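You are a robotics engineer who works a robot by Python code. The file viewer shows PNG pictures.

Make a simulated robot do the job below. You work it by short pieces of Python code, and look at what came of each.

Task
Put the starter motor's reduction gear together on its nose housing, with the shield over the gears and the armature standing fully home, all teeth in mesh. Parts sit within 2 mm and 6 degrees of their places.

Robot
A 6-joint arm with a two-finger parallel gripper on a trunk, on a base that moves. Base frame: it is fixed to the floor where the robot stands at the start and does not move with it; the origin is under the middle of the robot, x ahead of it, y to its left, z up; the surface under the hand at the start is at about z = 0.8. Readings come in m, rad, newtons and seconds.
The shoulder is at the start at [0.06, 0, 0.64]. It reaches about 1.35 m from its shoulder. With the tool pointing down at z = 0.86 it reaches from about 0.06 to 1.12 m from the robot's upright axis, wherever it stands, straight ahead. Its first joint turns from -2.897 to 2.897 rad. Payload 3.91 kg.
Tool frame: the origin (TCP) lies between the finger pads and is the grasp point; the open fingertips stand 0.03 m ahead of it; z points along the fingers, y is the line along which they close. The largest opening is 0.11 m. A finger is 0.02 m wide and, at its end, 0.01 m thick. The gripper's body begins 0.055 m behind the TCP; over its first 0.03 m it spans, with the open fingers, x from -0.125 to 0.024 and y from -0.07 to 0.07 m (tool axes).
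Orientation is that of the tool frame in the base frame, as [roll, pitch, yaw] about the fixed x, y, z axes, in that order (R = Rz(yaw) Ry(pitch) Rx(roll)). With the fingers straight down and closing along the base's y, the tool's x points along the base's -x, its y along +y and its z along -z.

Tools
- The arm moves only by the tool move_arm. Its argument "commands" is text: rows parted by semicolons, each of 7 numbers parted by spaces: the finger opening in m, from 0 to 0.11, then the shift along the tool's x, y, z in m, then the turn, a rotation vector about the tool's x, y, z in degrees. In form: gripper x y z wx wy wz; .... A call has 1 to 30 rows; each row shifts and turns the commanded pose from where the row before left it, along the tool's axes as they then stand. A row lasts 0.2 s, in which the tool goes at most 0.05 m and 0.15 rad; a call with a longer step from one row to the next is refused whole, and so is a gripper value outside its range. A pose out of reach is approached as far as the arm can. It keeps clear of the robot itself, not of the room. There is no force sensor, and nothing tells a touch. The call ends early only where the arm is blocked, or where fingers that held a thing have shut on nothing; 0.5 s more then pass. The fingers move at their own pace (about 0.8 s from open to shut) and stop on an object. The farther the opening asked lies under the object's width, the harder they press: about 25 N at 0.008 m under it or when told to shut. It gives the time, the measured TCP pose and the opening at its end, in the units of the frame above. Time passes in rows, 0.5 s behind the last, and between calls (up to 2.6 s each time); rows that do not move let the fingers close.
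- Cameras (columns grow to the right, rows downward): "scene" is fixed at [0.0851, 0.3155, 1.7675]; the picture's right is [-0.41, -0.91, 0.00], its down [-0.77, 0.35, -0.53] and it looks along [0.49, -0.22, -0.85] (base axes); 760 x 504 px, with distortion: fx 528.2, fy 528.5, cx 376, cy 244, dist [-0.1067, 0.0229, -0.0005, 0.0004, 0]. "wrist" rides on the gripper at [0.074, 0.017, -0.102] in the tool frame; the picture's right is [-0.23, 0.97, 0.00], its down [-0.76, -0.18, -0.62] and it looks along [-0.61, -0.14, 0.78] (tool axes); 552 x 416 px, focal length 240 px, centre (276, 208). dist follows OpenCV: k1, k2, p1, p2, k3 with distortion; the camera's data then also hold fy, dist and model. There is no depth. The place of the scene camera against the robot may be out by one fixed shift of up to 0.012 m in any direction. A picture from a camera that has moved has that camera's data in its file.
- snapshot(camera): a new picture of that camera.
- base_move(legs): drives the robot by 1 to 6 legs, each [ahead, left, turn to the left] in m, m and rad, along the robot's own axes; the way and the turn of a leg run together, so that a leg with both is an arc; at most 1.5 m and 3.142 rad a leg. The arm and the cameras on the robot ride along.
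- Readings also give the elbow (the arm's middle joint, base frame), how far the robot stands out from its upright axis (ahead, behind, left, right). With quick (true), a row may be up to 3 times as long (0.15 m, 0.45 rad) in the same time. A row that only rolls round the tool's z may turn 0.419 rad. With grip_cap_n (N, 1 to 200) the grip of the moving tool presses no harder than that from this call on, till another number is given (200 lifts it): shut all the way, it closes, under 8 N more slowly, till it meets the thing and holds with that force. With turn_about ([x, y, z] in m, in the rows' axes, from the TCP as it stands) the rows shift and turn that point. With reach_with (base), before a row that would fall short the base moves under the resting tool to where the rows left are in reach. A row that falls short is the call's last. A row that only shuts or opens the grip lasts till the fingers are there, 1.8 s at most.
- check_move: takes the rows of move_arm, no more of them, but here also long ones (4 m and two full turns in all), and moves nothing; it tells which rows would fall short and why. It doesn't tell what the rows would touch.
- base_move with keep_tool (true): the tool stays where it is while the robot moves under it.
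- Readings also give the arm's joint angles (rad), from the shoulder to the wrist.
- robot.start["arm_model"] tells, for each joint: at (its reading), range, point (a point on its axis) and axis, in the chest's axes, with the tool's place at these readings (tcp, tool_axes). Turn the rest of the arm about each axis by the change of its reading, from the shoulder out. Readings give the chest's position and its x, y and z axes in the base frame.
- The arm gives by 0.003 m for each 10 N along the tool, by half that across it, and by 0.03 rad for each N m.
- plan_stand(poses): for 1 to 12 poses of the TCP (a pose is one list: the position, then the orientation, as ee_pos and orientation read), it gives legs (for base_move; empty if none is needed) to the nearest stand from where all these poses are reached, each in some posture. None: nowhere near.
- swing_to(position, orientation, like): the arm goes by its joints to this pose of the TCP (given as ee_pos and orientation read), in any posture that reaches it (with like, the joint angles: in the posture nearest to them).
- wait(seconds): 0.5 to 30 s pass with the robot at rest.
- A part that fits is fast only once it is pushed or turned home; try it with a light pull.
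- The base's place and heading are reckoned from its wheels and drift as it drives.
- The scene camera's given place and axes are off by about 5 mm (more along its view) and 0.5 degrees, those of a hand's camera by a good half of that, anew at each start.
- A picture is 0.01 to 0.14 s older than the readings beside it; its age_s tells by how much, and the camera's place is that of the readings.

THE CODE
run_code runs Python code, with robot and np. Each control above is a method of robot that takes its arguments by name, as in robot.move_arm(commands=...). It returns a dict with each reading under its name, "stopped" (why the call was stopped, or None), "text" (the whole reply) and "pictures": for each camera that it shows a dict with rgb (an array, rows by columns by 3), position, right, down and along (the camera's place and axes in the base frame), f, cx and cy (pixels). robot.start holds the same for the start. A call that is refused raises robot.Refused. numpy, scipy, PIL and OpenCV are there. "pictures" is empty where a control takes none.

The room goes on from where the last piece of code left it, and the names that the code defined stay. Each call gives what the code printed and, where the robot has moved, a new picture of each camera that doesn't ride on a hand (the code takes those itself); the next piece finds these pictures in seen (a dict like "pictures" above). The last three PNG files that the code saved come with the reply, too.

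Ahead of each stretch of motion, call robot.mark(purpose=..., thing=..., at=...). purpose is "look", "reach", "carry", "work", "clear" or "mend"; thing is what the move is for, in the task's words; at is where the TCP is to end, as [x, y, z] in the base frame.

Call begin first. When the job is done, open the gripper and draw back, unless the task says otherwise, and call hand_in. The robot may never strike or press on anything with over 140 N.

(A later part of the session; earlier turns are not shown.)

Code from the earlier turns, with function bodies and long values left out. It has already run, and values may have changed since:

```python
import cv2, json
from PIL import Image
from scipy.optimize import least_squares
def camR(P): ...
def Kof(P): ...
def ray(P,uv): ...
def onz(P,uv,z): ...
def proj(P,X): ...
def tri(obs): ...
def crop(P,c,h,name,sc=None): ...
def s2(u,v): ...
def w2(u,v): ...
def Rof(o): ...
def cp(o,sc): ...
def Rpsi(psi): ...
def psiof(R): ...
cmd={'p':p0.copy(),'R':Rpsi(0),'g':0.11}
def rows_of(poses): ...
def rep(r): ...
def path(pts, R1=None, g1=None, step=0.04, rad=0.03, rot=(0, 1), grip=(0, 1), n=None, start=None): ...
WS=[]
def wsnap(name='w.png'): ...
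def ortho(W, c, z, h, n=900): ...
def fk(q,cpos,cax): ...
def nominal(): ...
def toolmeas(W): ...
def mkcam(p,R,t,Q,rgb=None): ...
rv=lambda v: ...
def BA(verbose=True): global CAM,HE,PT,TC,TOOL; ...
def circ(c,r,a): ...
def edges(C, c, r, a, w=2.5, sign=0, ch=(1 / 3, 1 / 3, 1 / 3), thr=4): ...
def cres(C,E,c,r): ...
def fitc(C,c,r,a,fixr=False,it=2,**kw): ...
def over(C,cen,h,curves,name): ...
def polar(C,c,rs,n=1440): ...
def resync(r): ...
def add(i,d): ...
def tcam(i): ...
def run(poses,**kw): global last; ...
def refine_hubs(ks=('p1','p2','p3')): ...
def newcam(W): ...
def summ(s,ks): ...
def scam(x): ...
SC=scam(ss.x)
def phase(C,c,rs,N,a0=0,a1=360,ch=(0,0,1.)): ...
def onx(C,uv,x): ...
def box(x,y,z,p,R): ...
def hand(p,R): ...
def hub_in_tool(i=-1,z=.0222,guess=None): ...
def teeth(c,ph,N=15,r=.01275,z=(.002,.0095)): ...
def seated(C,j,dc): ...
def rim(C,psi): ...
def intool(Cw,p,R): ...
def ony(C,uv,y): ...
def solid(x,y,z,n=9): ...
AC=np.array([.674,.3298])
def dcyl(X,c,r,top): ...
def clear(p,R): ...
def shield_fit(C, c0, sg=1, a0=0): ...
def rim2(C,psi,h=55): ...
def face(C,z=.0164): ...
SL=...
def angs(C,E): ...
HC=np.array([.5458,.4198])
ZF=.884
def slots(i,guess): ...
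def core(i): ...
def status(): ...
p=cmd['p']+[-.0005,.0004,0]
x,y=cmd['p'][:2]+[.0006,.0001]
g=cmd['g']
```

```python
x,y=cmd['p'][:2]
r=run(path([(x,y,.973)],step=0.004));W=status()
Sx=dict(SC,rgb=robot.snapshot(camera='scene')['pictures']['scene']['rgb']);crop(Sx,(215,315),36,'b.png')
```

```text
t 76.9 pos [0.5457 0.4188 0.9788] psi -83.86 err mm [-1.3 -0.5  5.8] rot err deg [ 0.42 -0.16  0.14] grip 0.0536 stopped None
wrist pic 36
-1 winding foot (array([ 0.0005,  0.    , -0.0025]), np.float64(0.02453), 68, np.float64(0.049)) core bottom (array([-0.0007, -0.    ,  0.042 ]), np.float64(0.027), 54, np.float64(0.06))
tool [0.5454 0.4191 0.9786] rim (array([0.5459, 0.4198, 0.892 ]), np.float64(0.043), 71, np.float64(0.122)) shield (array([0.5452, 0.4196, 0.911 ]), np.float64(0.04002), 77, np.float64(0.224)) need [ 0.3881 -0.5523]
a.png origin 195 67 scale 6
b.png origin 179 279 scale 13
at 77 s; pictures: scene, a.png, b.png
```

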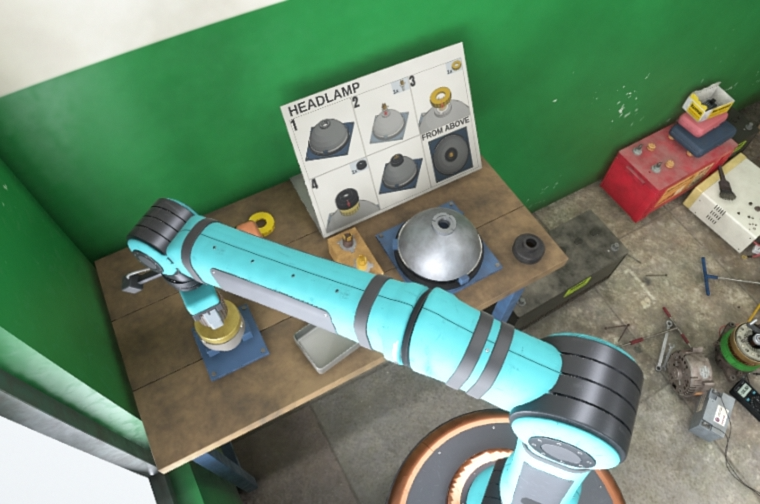

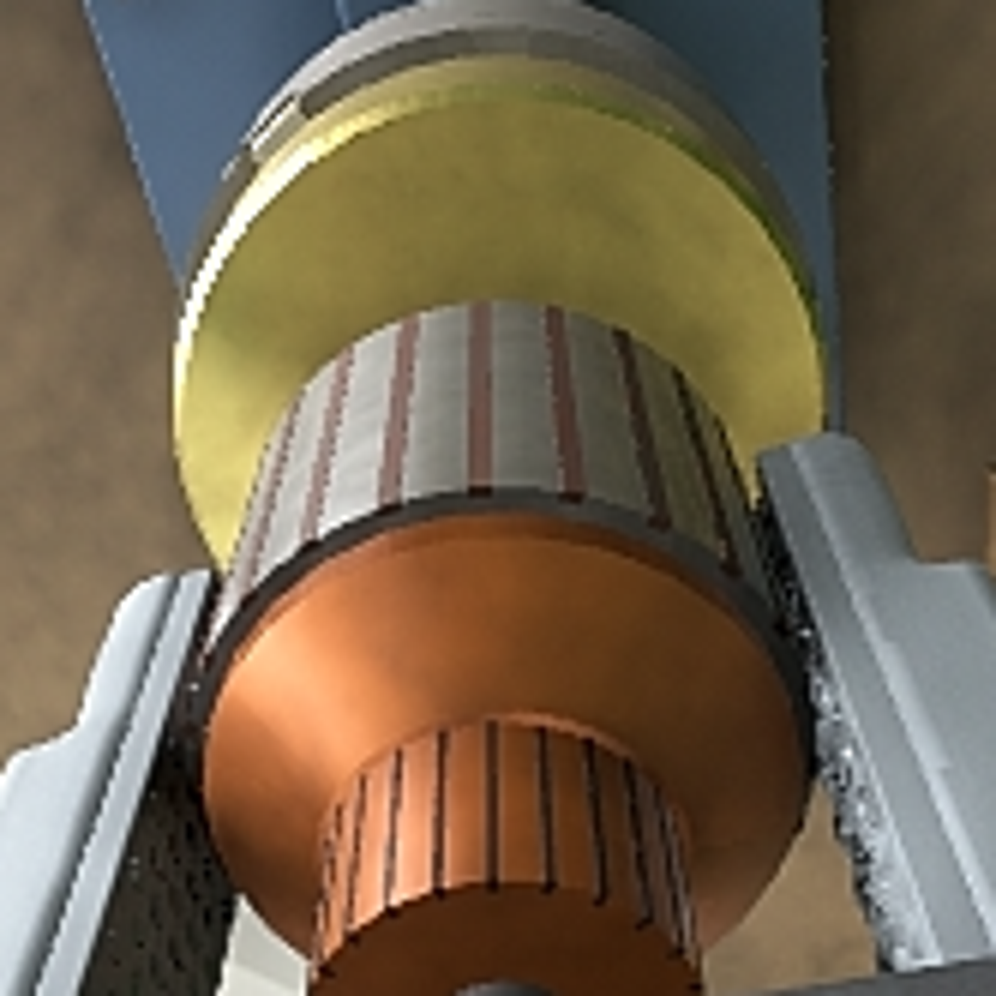

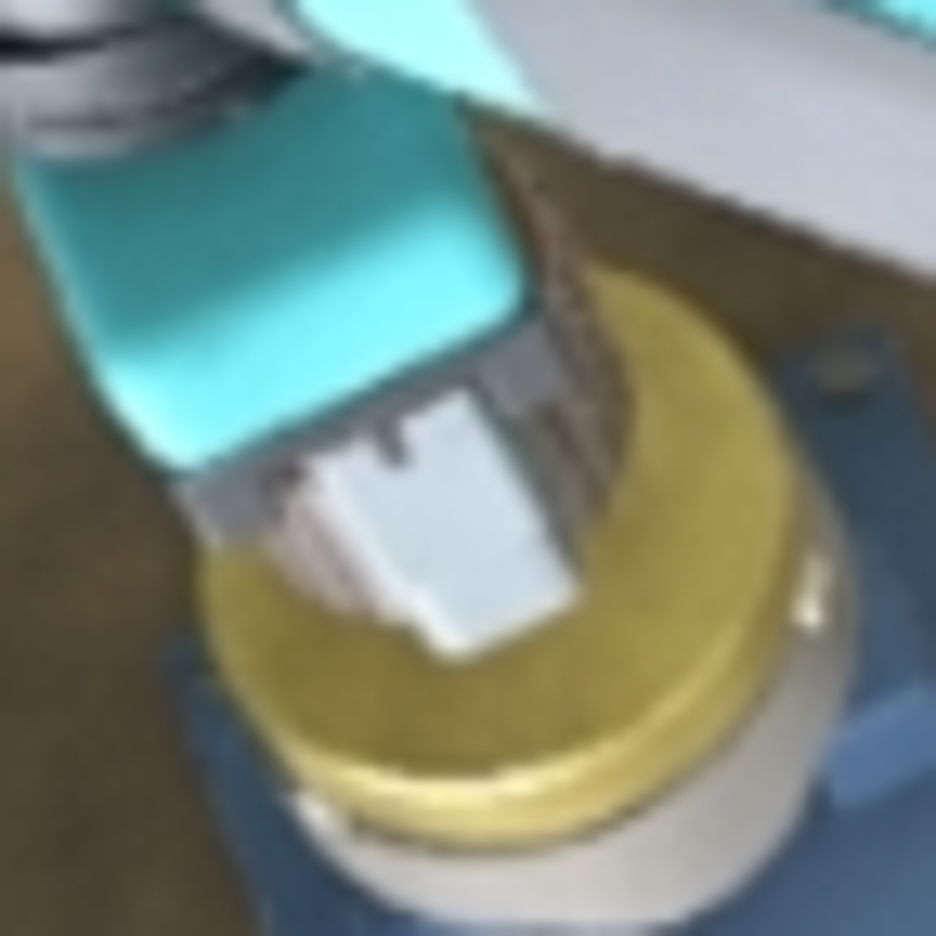

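```python
x,y=cmd['p'][:2]+[.0002,-.0003];g=cmd['g']
r=run([((x,y,z),Rpsi(a_),g) for z,a_ in ((.974,-87),(.974,-87.5),(.974,-83),(.9735,-81),(.973,-84))]);W=status()
```

```text
t 78.3 pos [0.5463 0.419  0.9788] psi -83.46 err mm [-0.9  0.   5.8] rot err deg [0.21 0.17 0.54] grip 0.0536 stopped None
wrist pic 37
-1 winding foot (array([ 0.0006,  0.0001, -0.0025]), np.float64(0.02455), 68, np.float64(0.049)) core bottom (array([-0.0007, -0.    ,  0.042 ]), np.float64(0.027), 54, np.float64(0.11))
tool [0.5466 0.4204 0.9787] rim (array([0.5464, 0.4205, 0.892 ]), np.float64(0.043), 70, np.float64(0.065)) shield (array([0.5461, 0.4179, 0.911 ]), np.float64(0.0406), 54, np.float64(0.34)) need [ 0.1681 -0.5373]
a.png origin 195 67 scale 6
at 78 s; pictures: scene, a.png
```

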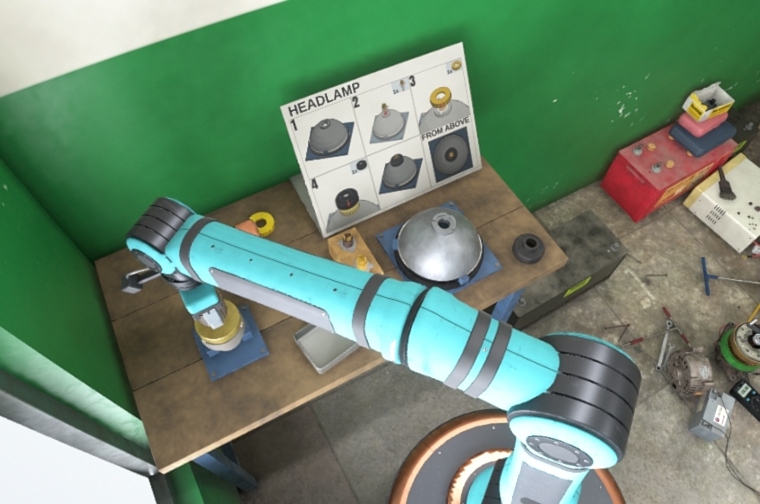

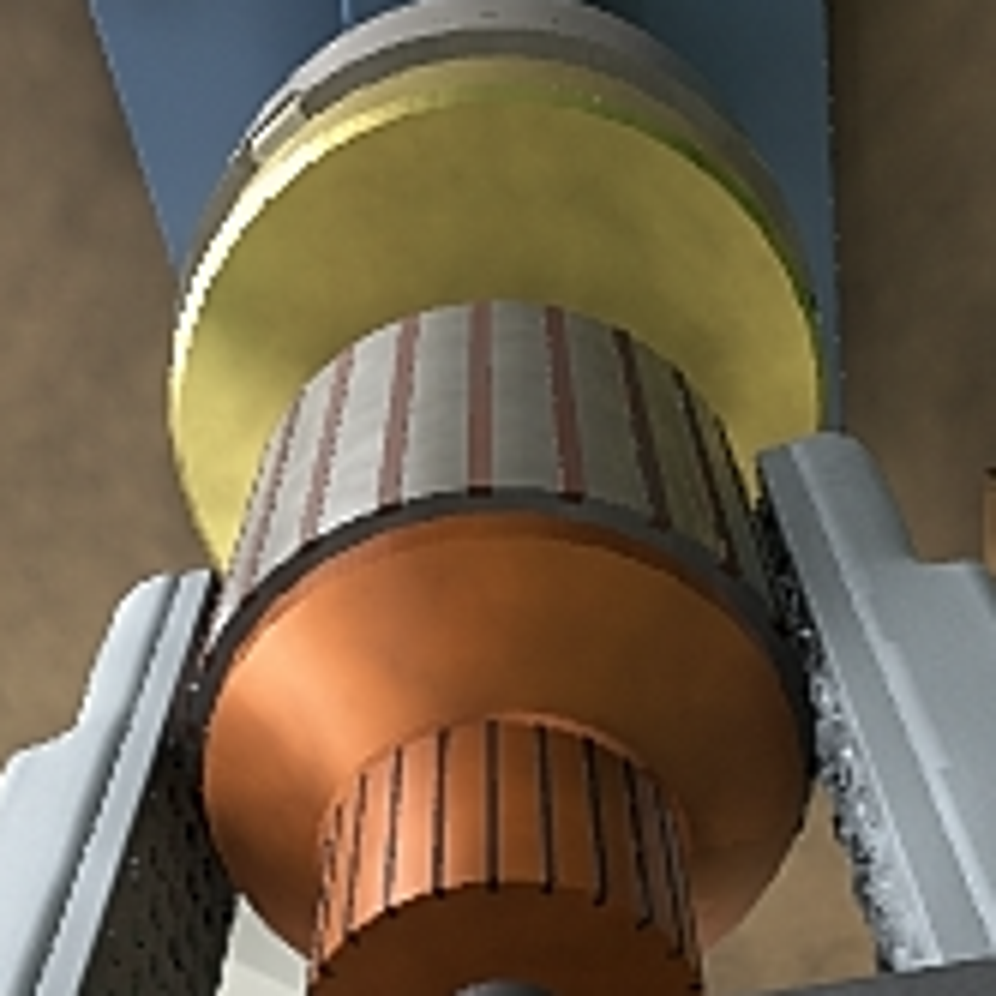

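```python
ims=[]
for i in (21,26,27,0):
    C,p,R=newcam(WS[i]); u=proj(C,(*AC,.862)); print(i,u)
    ims.append(np.clip((np.array(crop(C,u,36,None,9))/255.)**.7*255,0,255).astype(np.uint8))
Image.fromarray(np.vstack([np.hstack(ims[:2]),np.hstack(ims[2:])])).save('a.png')
im=crop(WS[31],(388,135),41,None);Image.fromarray(((np.array(im)/255.)**.7*255).astype(np.uint8)).save('b.png')
C,p,R=newcam(WS[13]);dc=rim(C,psiof(R))[0]
over(C,proj(C,(*HC,ZF)),14,[circ((*dc[:2],ZF-d),r_,np.arange(0,360,8.)) for d,r_ in ((0,.005),(.001,.004),(.012,.004))],'c.png');
```

```text
21 [487.4711 134.2979]
26 [457.5877 187.2899]
27 [459.543 187.707]
0 [545.3571  72.4308]
c.png origin 239 120 scale 35
at 78 s; pictures: a.png, b.png, c.png
```

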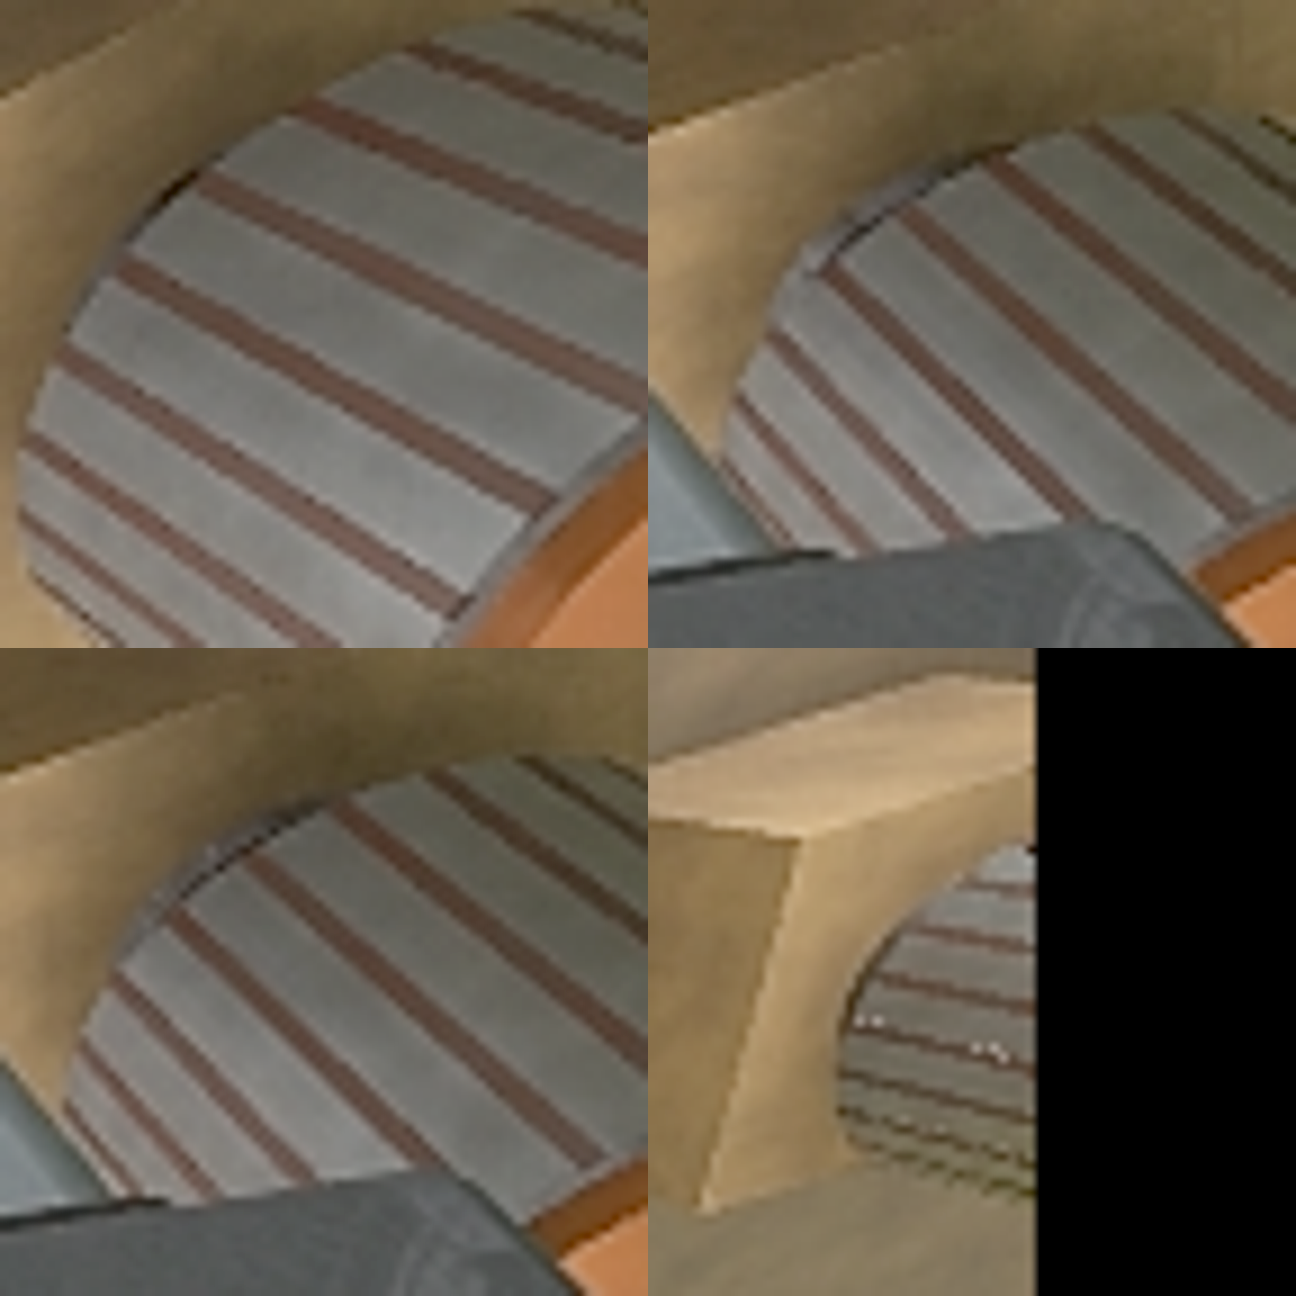

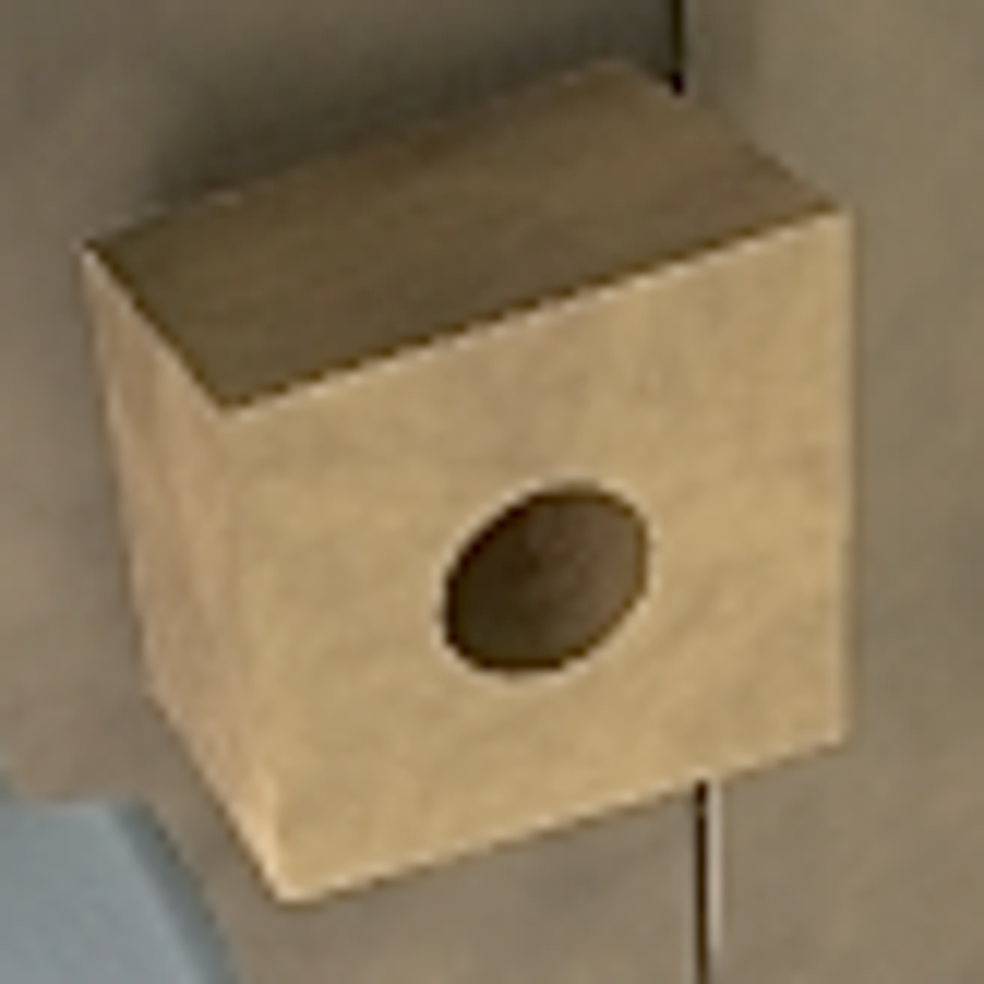

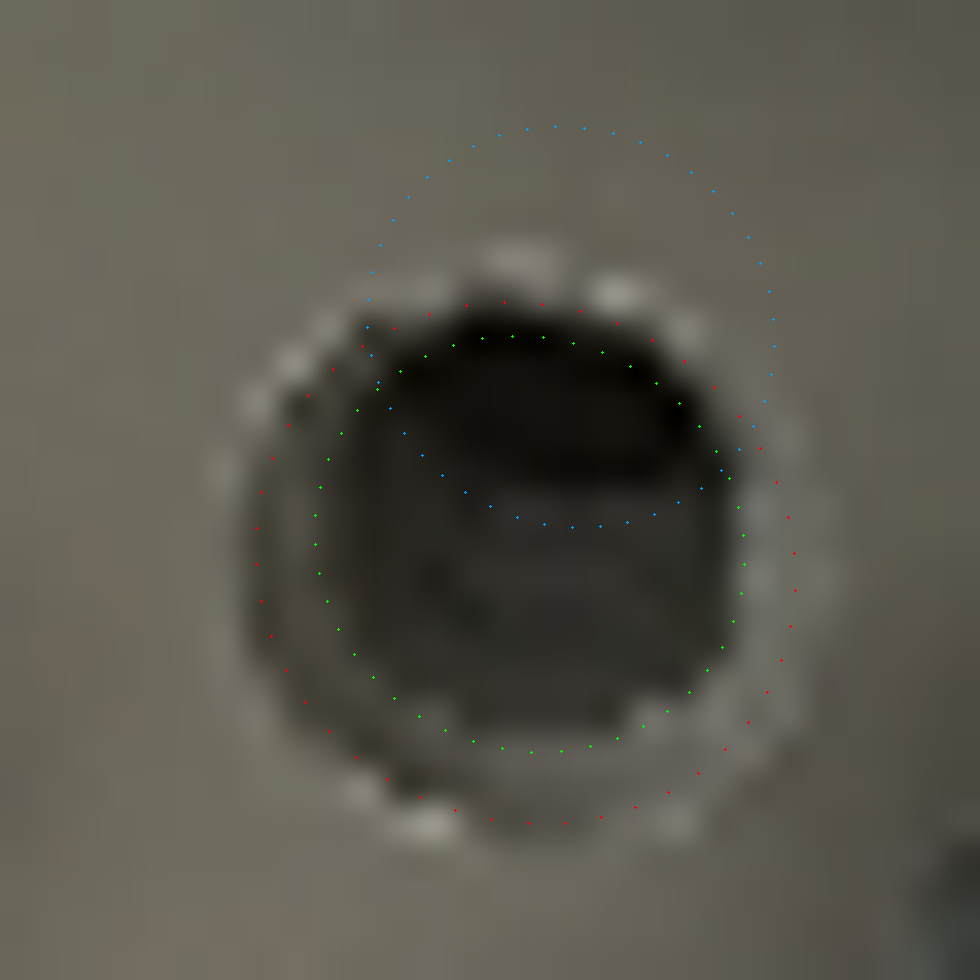

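```python
def montage(items,h=10,sc=16,name='a.png',cols=4):
    ims=[];org=[]
    for i,X in items:
        C=newcam(WS[i])[0];u=proj(C,X);x0,y0=int(u[0]-h),int(u[1]-h);im=np.array(crop(C,u,h,None,sc));im=((im/255.)**.75*255).astype(np.uint8)
        q=(u-[x0,y0]+.5)*sc-.5;cv2.circle(im,(int(q[0]),int(q[1])),2,(255,0,0),-1);cv2.putText(im,str(i),(5,20),0,.7,(0,255,0),2);ims.append(im);org.append((x0,y0))
    while len(ims)%cols: ims.append(ims[0]*0)
    Image.fromarray(np.vstack([np.hstack(ims[j:j+cols]) for j in range(0,len(ims),cols)])).save(name);return org
BV=[0,1,6,10,14,20,21,22,25,26,29,30,31,33,36,37]
org=montage([(i,PT['blkAt']) for i in BV[1:]])
for i in (28,31):
    C,p,R=newcam(WS[i]);print(i,p)
Image.fromarray(np.hstack([np.array(crop(WS[28],(280,153),30,None,12)),np.array(crop(WS[31],(276,112),20,None,18))])).save('b.png')
Image.fromarray(WS[37]['rgb']).resize((1104,832),Image.BICUBIC).save('c.png')
```

```text
28 [0.5436 0.421  0.9659]
31 [0.545  0.4193 1.0431]
at 78 s; pictures: a.png, b.png, c.png
```

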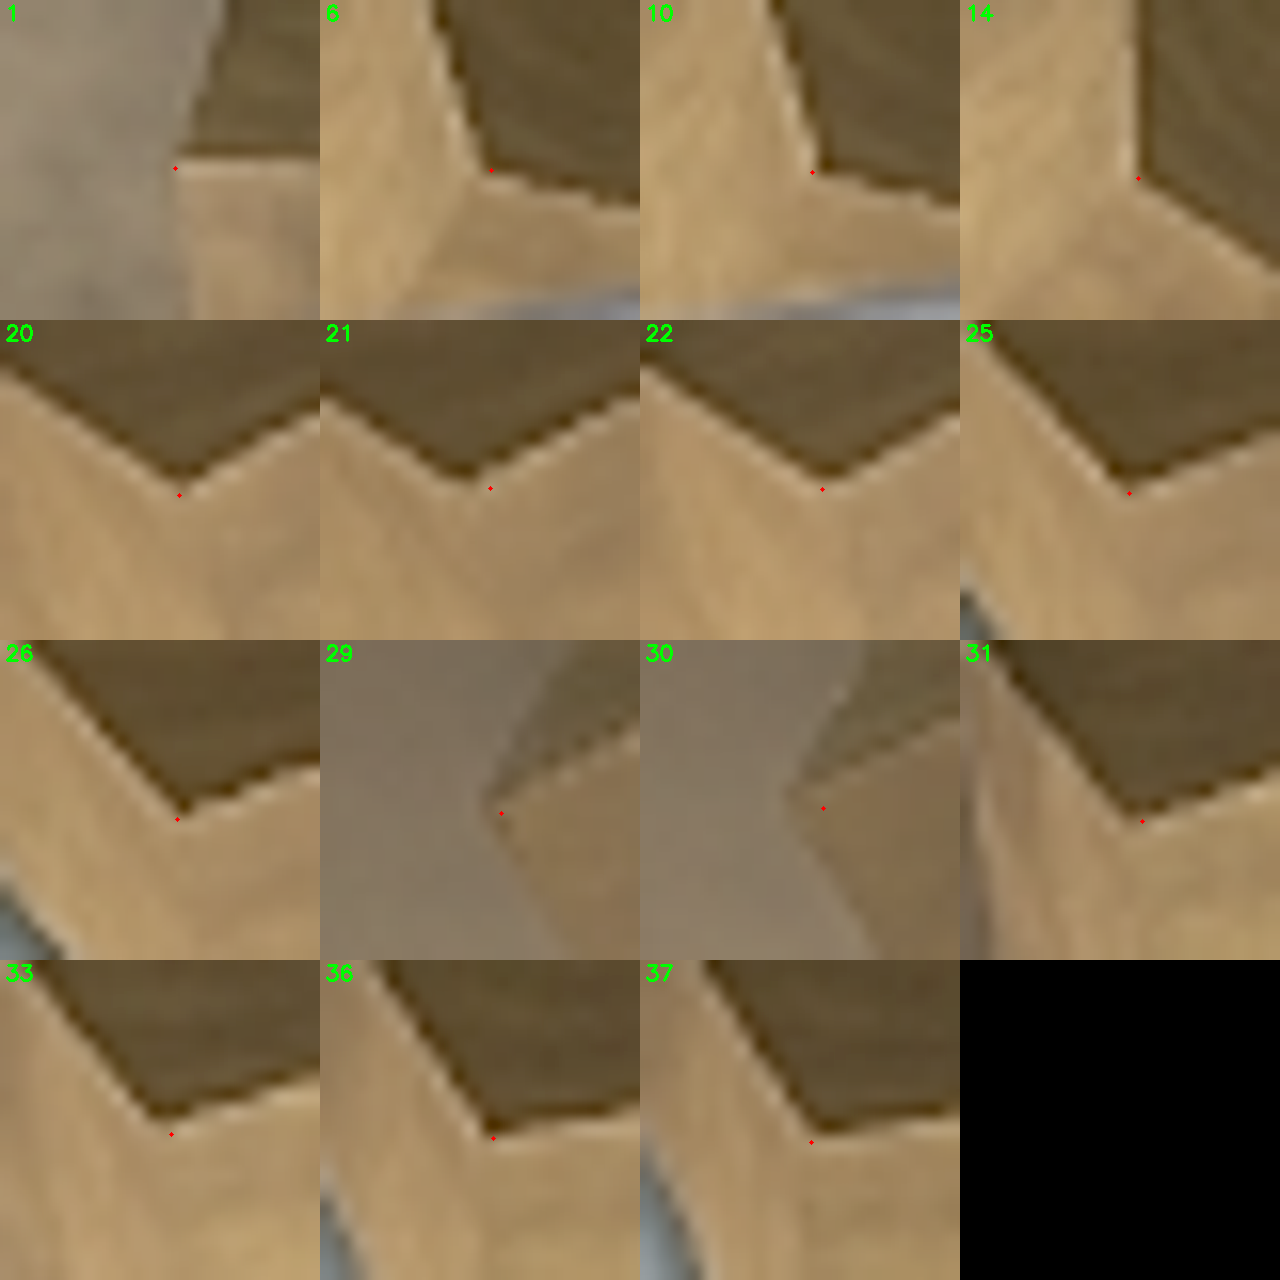

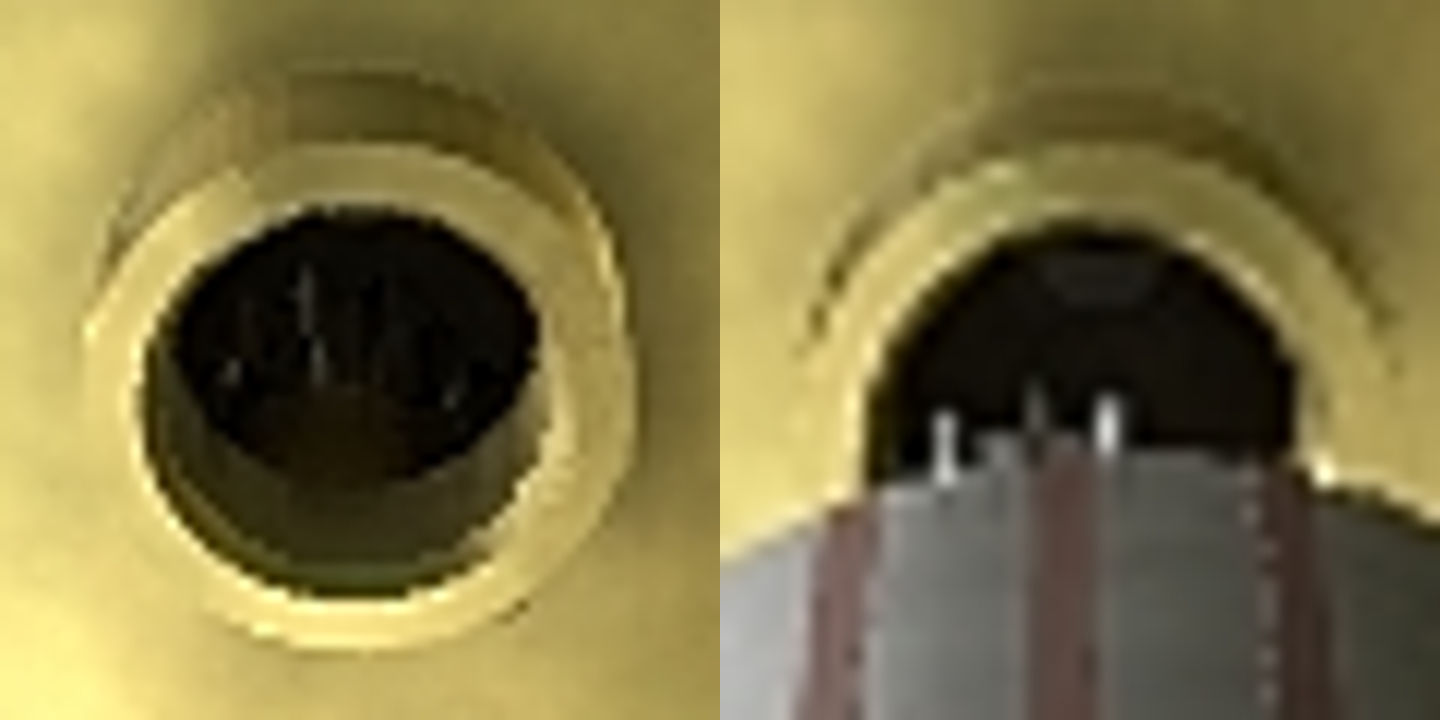

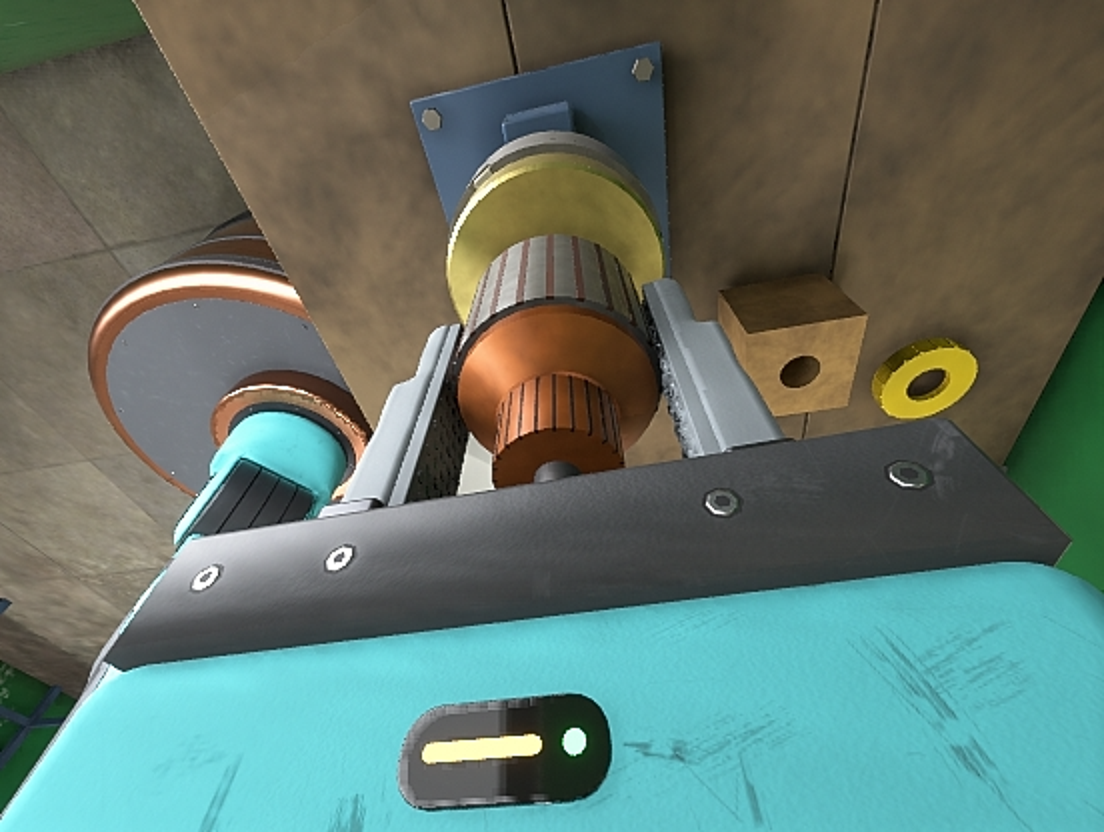

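```python
cl=[(175,157),(163,170),(177,170),(175,178),(177,168),(143,167),(188,166),(168,170),(180,176),(160,163),(149,155),(170,183),(158,164),(168,180),(178,178)]
for i,o,u in zip(BV[1:],org,cl): add(i,{'blkAt':cp(o,16)(*u)})
from scipy.ndimage import label
def screw(i,n):
    C=newcam(WS[i])[0];u=proj(C,PT[n]);
    if not(12<u[0]<540 and 12<u[1]<260): return None
    x0,y0=int(u[0]-11),int(u[1]-11);im=np.array(crop(C,u,11,None,8)).astype(float)
    m=(im[...,0]>.85*im[...,2])&(im[...,0]>70);L,_=label(m);q=((u-[x0,y0]+.5)*8).astype(int);l=L[q[1],q[0]]
    if l==0: return None
    M=L==l
    if M[0].any() or M[-1].any() or M[:,0].any() or M[:,-1].any(): return None
    ys,xs=np.nonzero(M);return np.array(cp((x0,y0),8)(xs.mean(),ys.mean()))
for i in range(6,len(WS)):
    if i in(11,15,19,23,24): continue
    for n in ('scrA','scrC'):
        u=screw(i,n)
        if u is not None: add(i,{n:u})
for i in (21,26,27,28,31,32,33,34,35,36,37):
    C,p,R=newcam(WS[i]); add(i,{'rim':proj(C,rim2(C,psiof(R),70)[0])})
s=BA(False);summ(s,('disc','rim','blkAt','scrA','scrC','p1','n0_top_out-'))
for i in (24,26,27,28,29,30,33,34,36,37): print(i,TOOL[i][0])
k=cp((250,123),12);C=CAM[28]
def cfit(C,E,z):
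    return least_squares(lambda x:cres(C,E,(x[0],x[1],z),x[2])*1e3,[*HC,.015]).x
Etop=np.array([k(*u) for u in [(360,141),(240,165),(150,228),(84,360),(240,628),(350,651),(480,626),(580,545),(637,390),(560,225),(480,165)]])
Efoot=np.array([k(*u) for u in [(360,68),(250,90),(170,143),(470,92),(560,160)]])
k6=cp((195,47),6);Ef=np.array([k6(*u) for u in [(510,257),(400,273),(300,325),(215,420),(175,550),(250,770),(380,870),(510,895),(650,865),(770,772),(845,560),(790,400),(700,310),(600,266)]])
for z in (.910,.9117,.913): print('face',z,cfit(C,Ef,z))
for z in (.920,.922,.924): print('boss',z,cfit(C,Etop,z))
```

```text
211.9 362 [-2.4094 -1.3468 -0.8844 -2.567  -1.413  -2.6036 -0.0987  1.0032  0.1071]
disc [0.5457 0.4203 0.8846] 0.16
rim [0.5458 0.4201 0.8919] 0.26
blkAt [0.6412 0.3583 0.8562] 0.36
scrA [0.5919 0.4754 0.8101] 0.7
scrC [0.4903 0.4668 0.8102] 0.29
p1 [0.6411 0.5312 0.8214] 0.35
n0_top_out- [0.5891 0.4196 0.8935] 0.3
24 [ 0.5904 -0.2259  0.835 ]
26 [0.5461 0.4221 0.928 ]
27 [0.5456 0.4219 0.9281]
28 [0.5446 0.4209 0.9658]
29 [0.6737 0.331  0.9103]
30 [0.673  0.3307 0.9102]
33 [0.5459 0.4189 0.9883]
34 [0.5449 0.4195 0.9884]
36 [0.5454 0.4193 0.9785]
37 [0.5462 0.42   0.9786]
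face 0.91 [0.5452 0.4194 0.0395]
face 0.9117 [0.5455 0.4201 0.0391]
face 0.913 [0.5457 0.4207 0.0388]
boss 0.92 [0.545  0.4191 0.0157]
boss 0.922 [0.5453 0.4201 0.0155]
boss 0.924 [0.5457 0.421  0.0153]
at 78 s; pictures: none, as the robot has not moved
```

```python
x,y=cmd['p'][:2];g=cmd['g']
r=run([((x,y,z),Rpsi(-84),g) for z in (.971,.969,.967,.965)]);W=status()
```

```text
t 79.4 pos [0.5461 0.419  0.9788] psi -83.57 err mm [-1.1  0.  13.8] rot err deg [0.22 0.06 0.43] grip 0.0536 stopped None
wrist pic 38
-1 winding foot (array([ 0.0005,  0.0001, -0.0025]), np.float64(0.0246), 68, np.float64(0.049)) core bottom (array([-0.0006,  0.0001,  0.042 ]), np.float64(0.027), 53, np.float64(0.111))
tool [0.5464 0.4203 0.9787] rim (array([0.5464, 0.4206, 0.892 ]), np.float64(0.043), 71, np.float64(0.117)) shield (array([0.5462, 0.4181, 0.911 ]), np.float64(0.04045), 51, np.float64(0.343)) need [ 0.2103 -0.4348]
a.png origin 195 67 scale 6
at 79 s; pictures: scene, a.png
```

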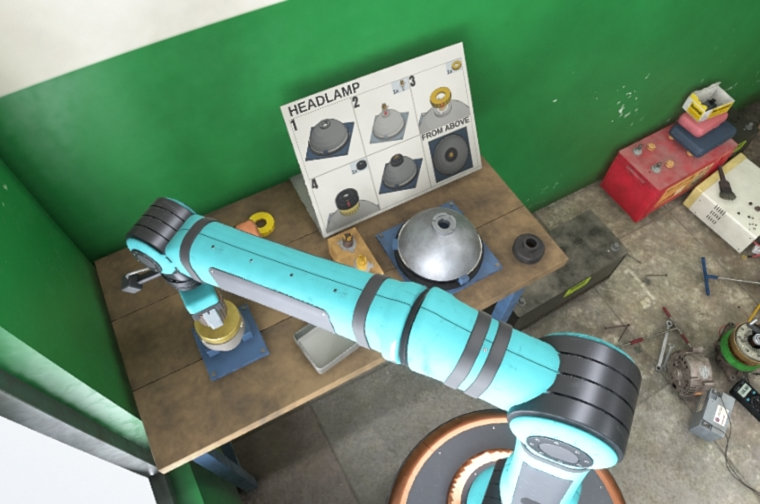

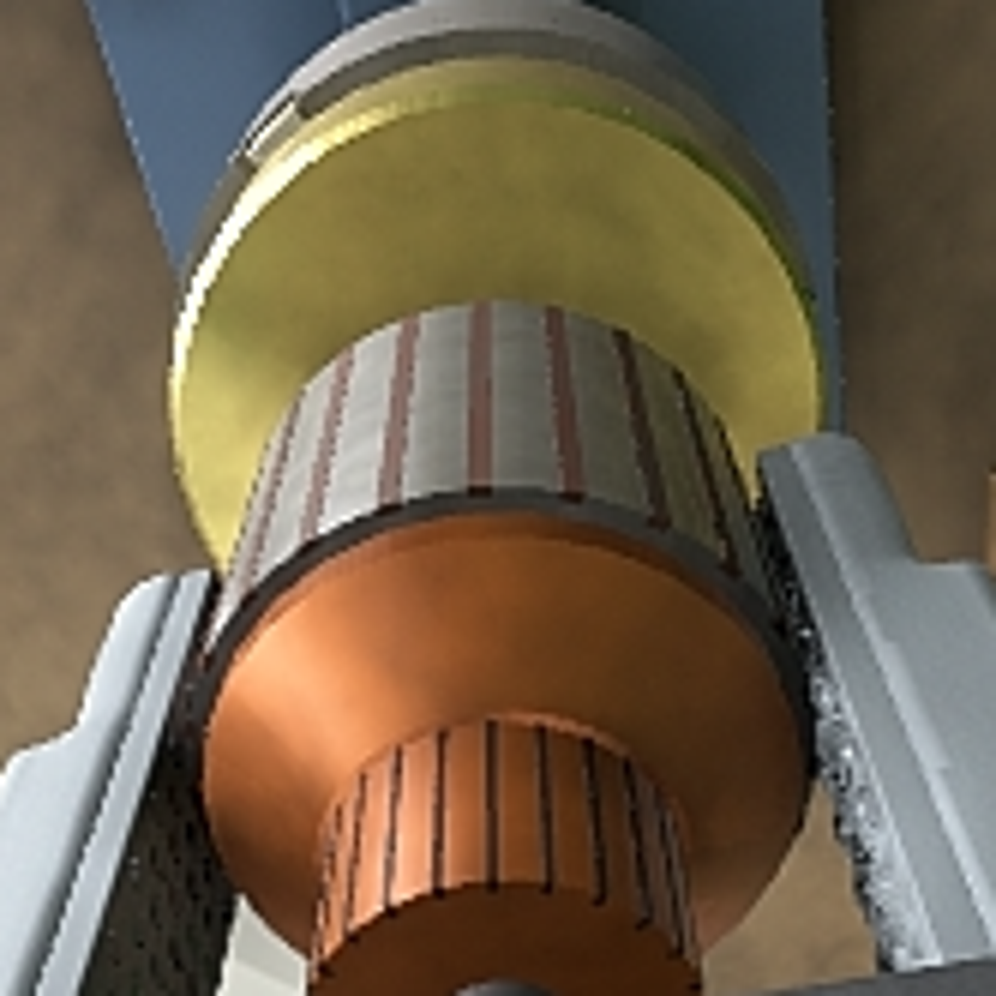

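```python
X=np.array([v for n,v in PT.items() if n.startswith('slot')]);zs=X[:,2].mean()
s_=least_squares(lambda x:cres(CAM[29],SL,(x[0],x[1],zs),x[2])*1e3,[*AC,.027]);AC=s_.x[:2];print(AC,zs,s_.x[2])
for i in (20,21,22,26,27,29):
    a0=(95,200) if i!=29 else (20,140)
    E=edges(CAM[i],(*AC,.870),.027,np.arange(*a0,2.),sign=0,w=3,ch=(1,0,-1))
    print(i,'core bottom z',least_squares(lambda x:cres(CAM[i],E,(*AC,x[0]),.027)*1e3,[.87],loss='soft_l1',f_scale=.1).x)
ims=[over(CAM[i],proj(CAM[i],(AC[0]-.008,AC[1]+.012,.858)),18,[circ((*AC,z),r_,np.arange(60,200,4.)) for z,r_ in ((.8562,.015),(.8588,.018),(.8706,.027))],None) for i in (26,27)]
Image.fromarray(((np.hstack(ims)/255.)**.7*255).astype(np.uint8)).resize((1600,800)).save('a.png')
```

```text
[0.6736 0.3311] 0.9131328103647244 0.02654540099364938
20 core bottom z [0.8711]
21 core bottom z [0.8708]
22 core bottom z [0.8712]
26 core bottom z [0.8685]
27 core bottom z [0.8686]
29 core bottom z [0.8723]
at 79 s; pictures: a.png
```

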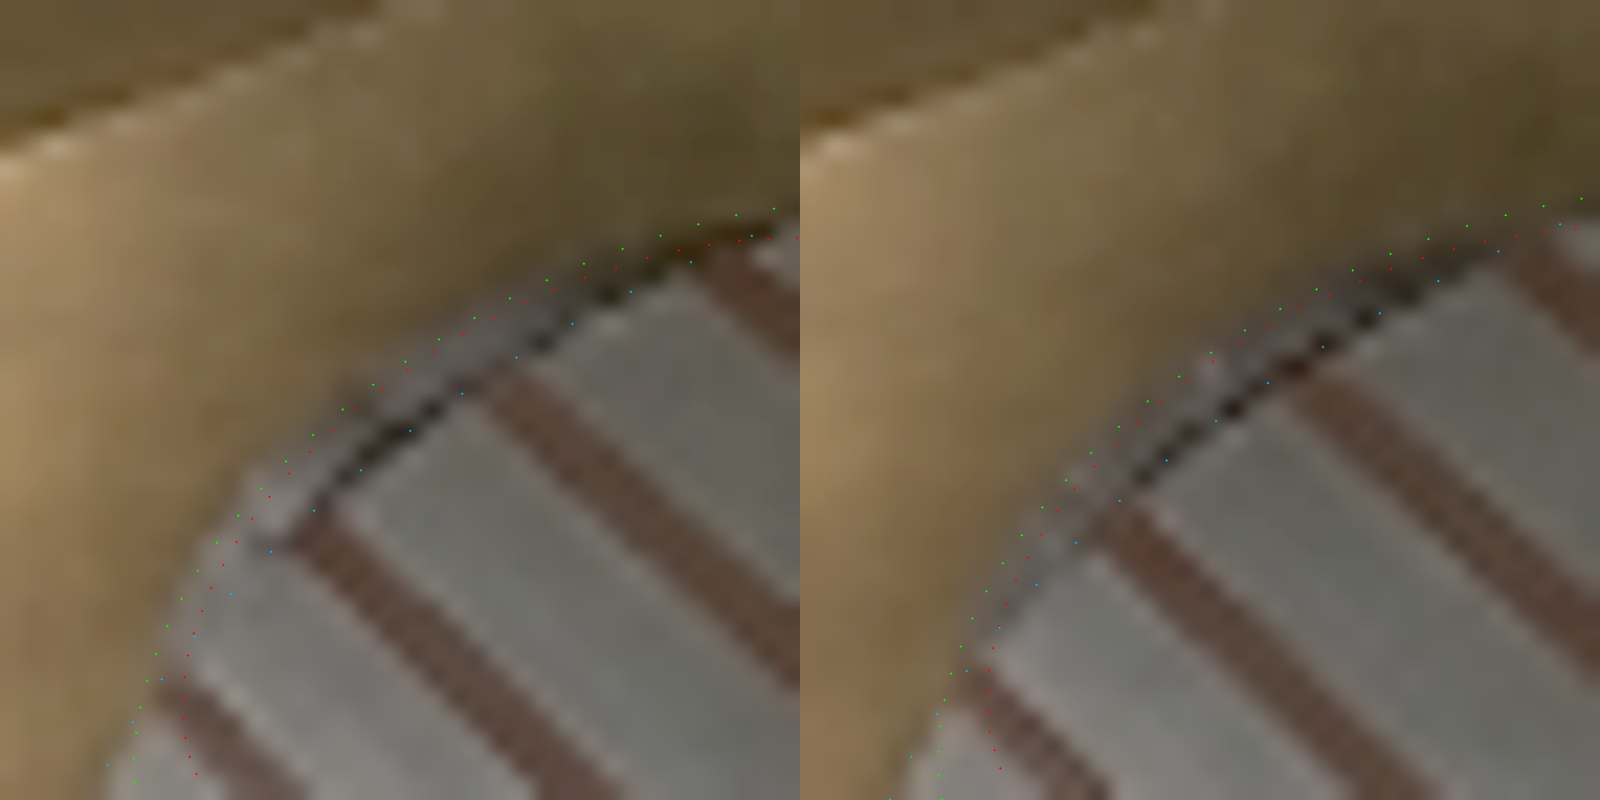

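```python
def shield_sil(i):
    C=CAM[i];ps=psiof(TOOL[i][1])+168
    E1=edges(C,(*HC,.9102),.0405,np.r_[np.arange(ps-105,ps-68,1.5),np.arange(ps+68,ps+105,1.5)],sign=-1,w=3,ch=(.3,.7,-.4))
    E2=edges(C,(*HC,.894),.0405,np.arange(ps-45,ps+45,1.5),sign=-1,w=3,ch=(.5,.5,-1))
    s=least_squares(lambda x:np.r_[cres(C,E1,(x[0],x[1],.9102),x[2]),cres(C,E2,(x[0],x[1],.894),.0405)]*1e3,[*HC,.0405],loss='soft_l1',f_scale=.1,x_scale=1e-3)
    return s.x
for i in (28,31,32,33,34,35,36,37):
    x=shield_sil(i);p,R=TOOL[i];f_=rim2(CAM[i],psiof(R),70)[0]
    ax=lambda z:(p+R@[.0004,.0001,p[2]-z])[:2]
    print(i,'shield-rim',np.round((x[:2]-f_[:2])*1e3,2),round(x[2]*1e3,2),'axis-rim at boss',np.round((ax(.92)-f_[:2])*1e3,2),'at floor',np.round((ax(.884)-f_[:2])*1e3,2),'z',round(p[2],4))
```

```text
28 shield-rim [-0.95  0.06] 40.05 axis-rim at boss [-1.22  1.37] at floor [-1.34  1.52] z 0.9658
31 shield-rim [-1.54 -0.09] 40.13 axis-rim at boss [-0.18  0.09] at floor [-0.1   0.08] z 1.0431
32 shield-rim [-0.43 -0.09] 39.98 axis-rim at boss [ 0.6  -0.75] at floor [ 0.72 -0.8 ] z 0.9959
33 shield-rim [-0.4 -0.1] 40.07 axis-rim at boss [ 0.5  -0.77] at floor [ 0.73 -0.71] z 0.9883
34 shield-rim [-0.49 -0.16] 40.03 axis-rim at boss [-1.05 -0.26] at floor [-1.03 -0.23] z 0.9884
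35 shield-rim [-0.39 -0.07] 40.01 axis-rim at boss [0.12 0.21] at floor [-0.01  0.21] z 0.9859
36 shield-rim [-0.34 -0.1 ] 40.05 axis-rim at boss [-0.38  0.08] at floor [-0.29  0.37] z 0.9785
37 shield-rim [-0.33 -0.11] 39.97 axis-rim at boss [0.06 0.29] at floor [-0.08  0.38] z 0.9786
at 79 s; pictures: none, as the robot has not moved
```

```python
x,y=cmd['p'][:2];g=cmd['g'];R=cmd['R']
robot.mark(purpose='clear',thing='armature',at=[.47,.40,1.12])
r=run([((x,y,.974),R,g),((x,y,.978),R,g),((x,y,.9785),R,.056),((x,y,.979),R,.078),((x,y,.983),R,.08),((x,y,.997),R,.08),((x,y,1.012),R,.08)])
W=wsnap();crop(W,(278,150),83,'a.png')
```

```text
t 81.5 pos [0.5458 0.4177 1.013 ] psi -83.74 err mm [-1.4 -1.3  1. ] rot err deg [-0.22 -0.12  0.26] grip 0.0815 stopped None
wrist pic 39
a.png origin 195 67 scale 6
at 82 s; pictures: scene, w.png, a.png
```

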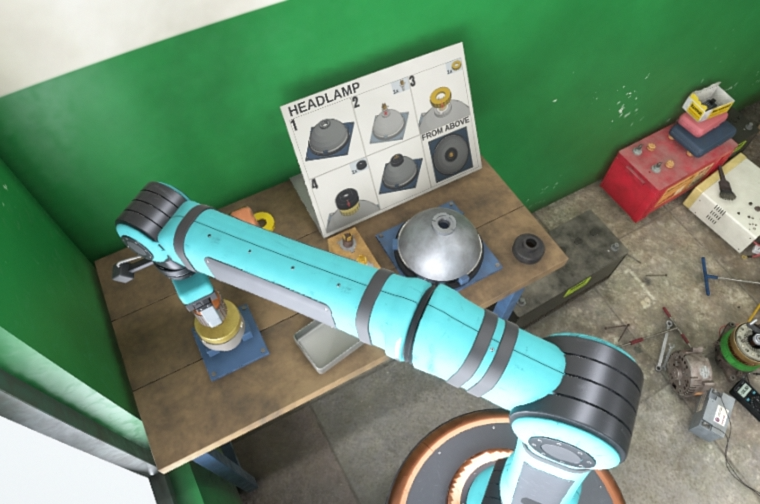

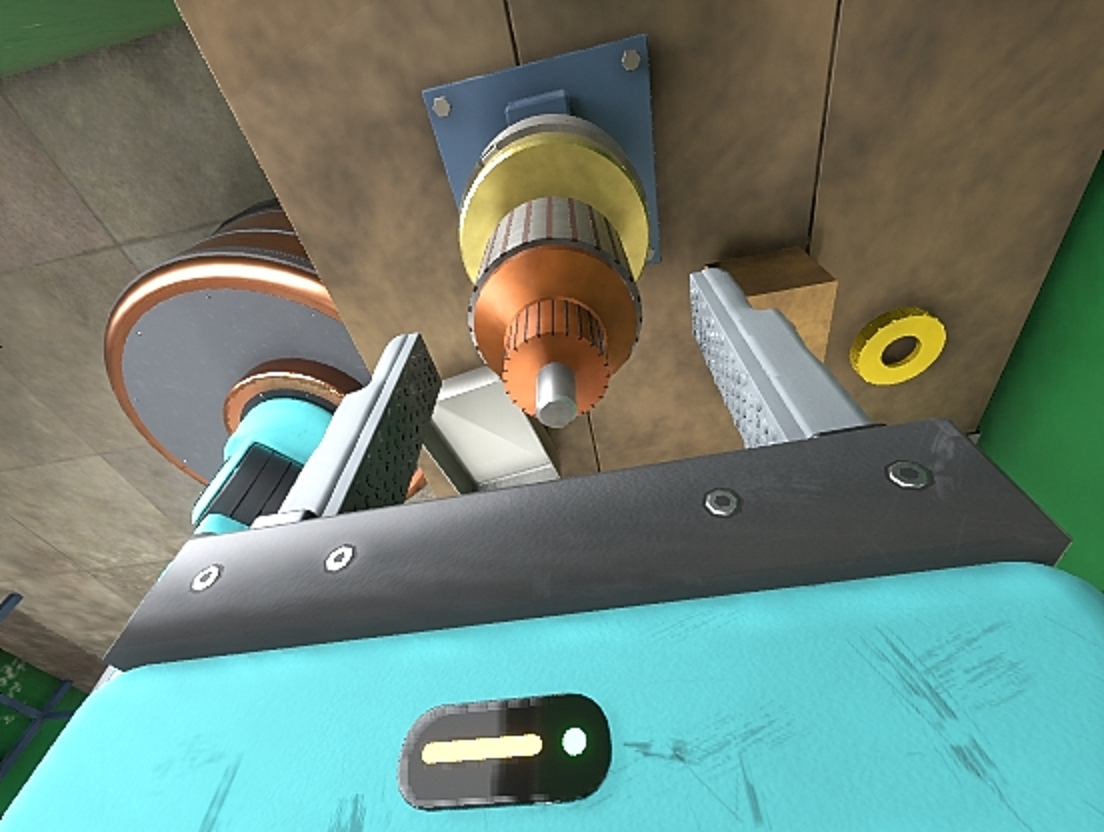

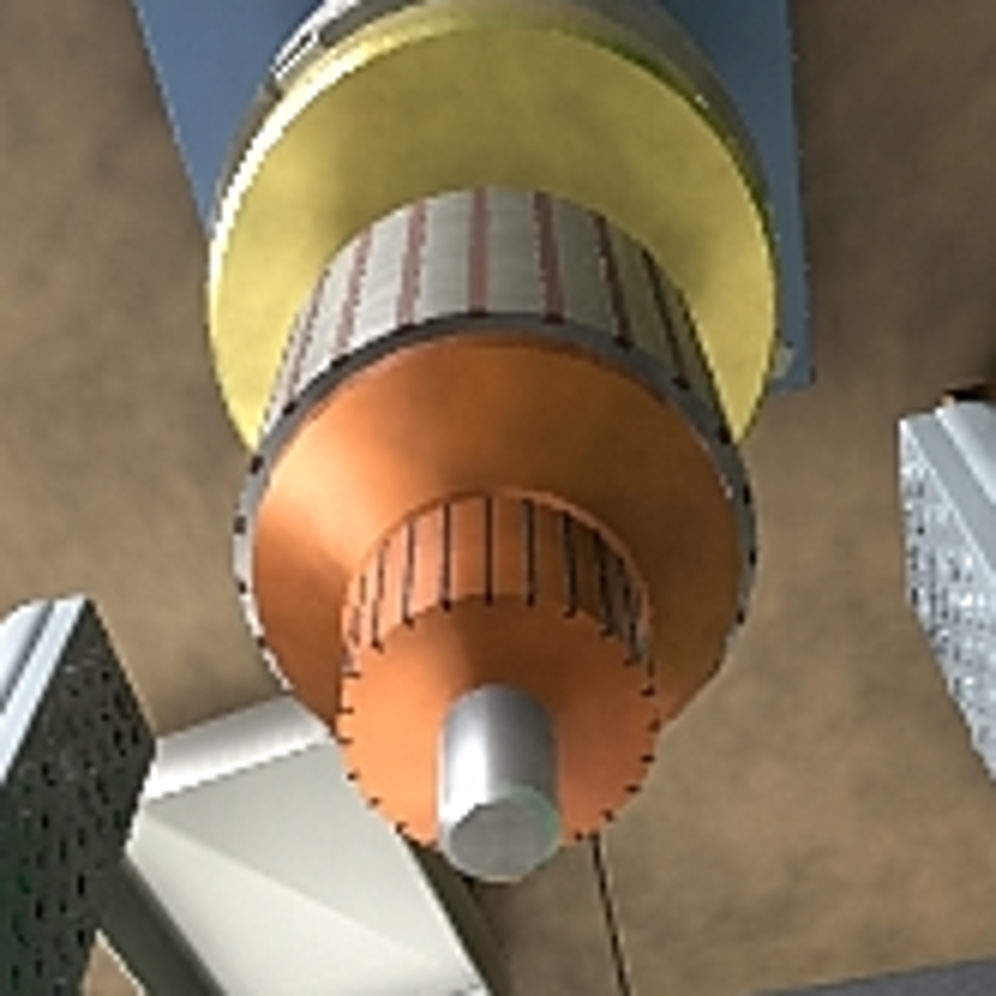

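```python
k=cp((195,67),6)
for n in ('scrA','scrC'):
    u=screw(39,n)
    if u is not None: add(39,{n:u})
C,p,R=newcam(WS[39]); add(39,{'rim':proj(C,rim2(C,psiof(R),70)[0])});s=BA(False);C=CAM[39]
E=np.array([k(*u) for u in [(243,588),(239,525),(256,464),(290,408),(343,357),(408,324),(479,310),(553,317),(623,343),(681,383),(724,435),(747,496),(752,556),(741,618)]])
print('core top',least_squares(lambda x:cres(C,E,x,.02655)*1e3,[*HC,.98]).x,'expected z',.9131+.0684,PT['rim'])
print('shaft top',onz(C,k(500,841),1.0255))
p=cmd['p'].copy()
r=run(path([(p[0],p[1],1.10),(.46,.33,1.14)],None,.10,step=0.04,rad=.025,grip=(.4,1)))
W=wsnap()
Sx=dict(SC,rgb=robot.snapshot(camera='scene')['pictures']['scene']['rgb']);crop(Sx,(212,310),50,'b.png')
```

```text
core top [0.5457 0.4207 0.981 ] expected z 0.9815 [0.5458 0.4201 0.892 ]
shaft top [0.5457 0.4202 1.0255]
t 83.4 pos [0.4588 0.3292 1.1408] psi -83.80 err mm [-1.2 -0.8  0.8] rot err deg [ 0.02 -0.15  0.2 ] grip 0.1002 stopped None
wrist pic 40
b.png origin 162 260 scale 10
at 83 s; pictures: scene, w.png, b.png
```

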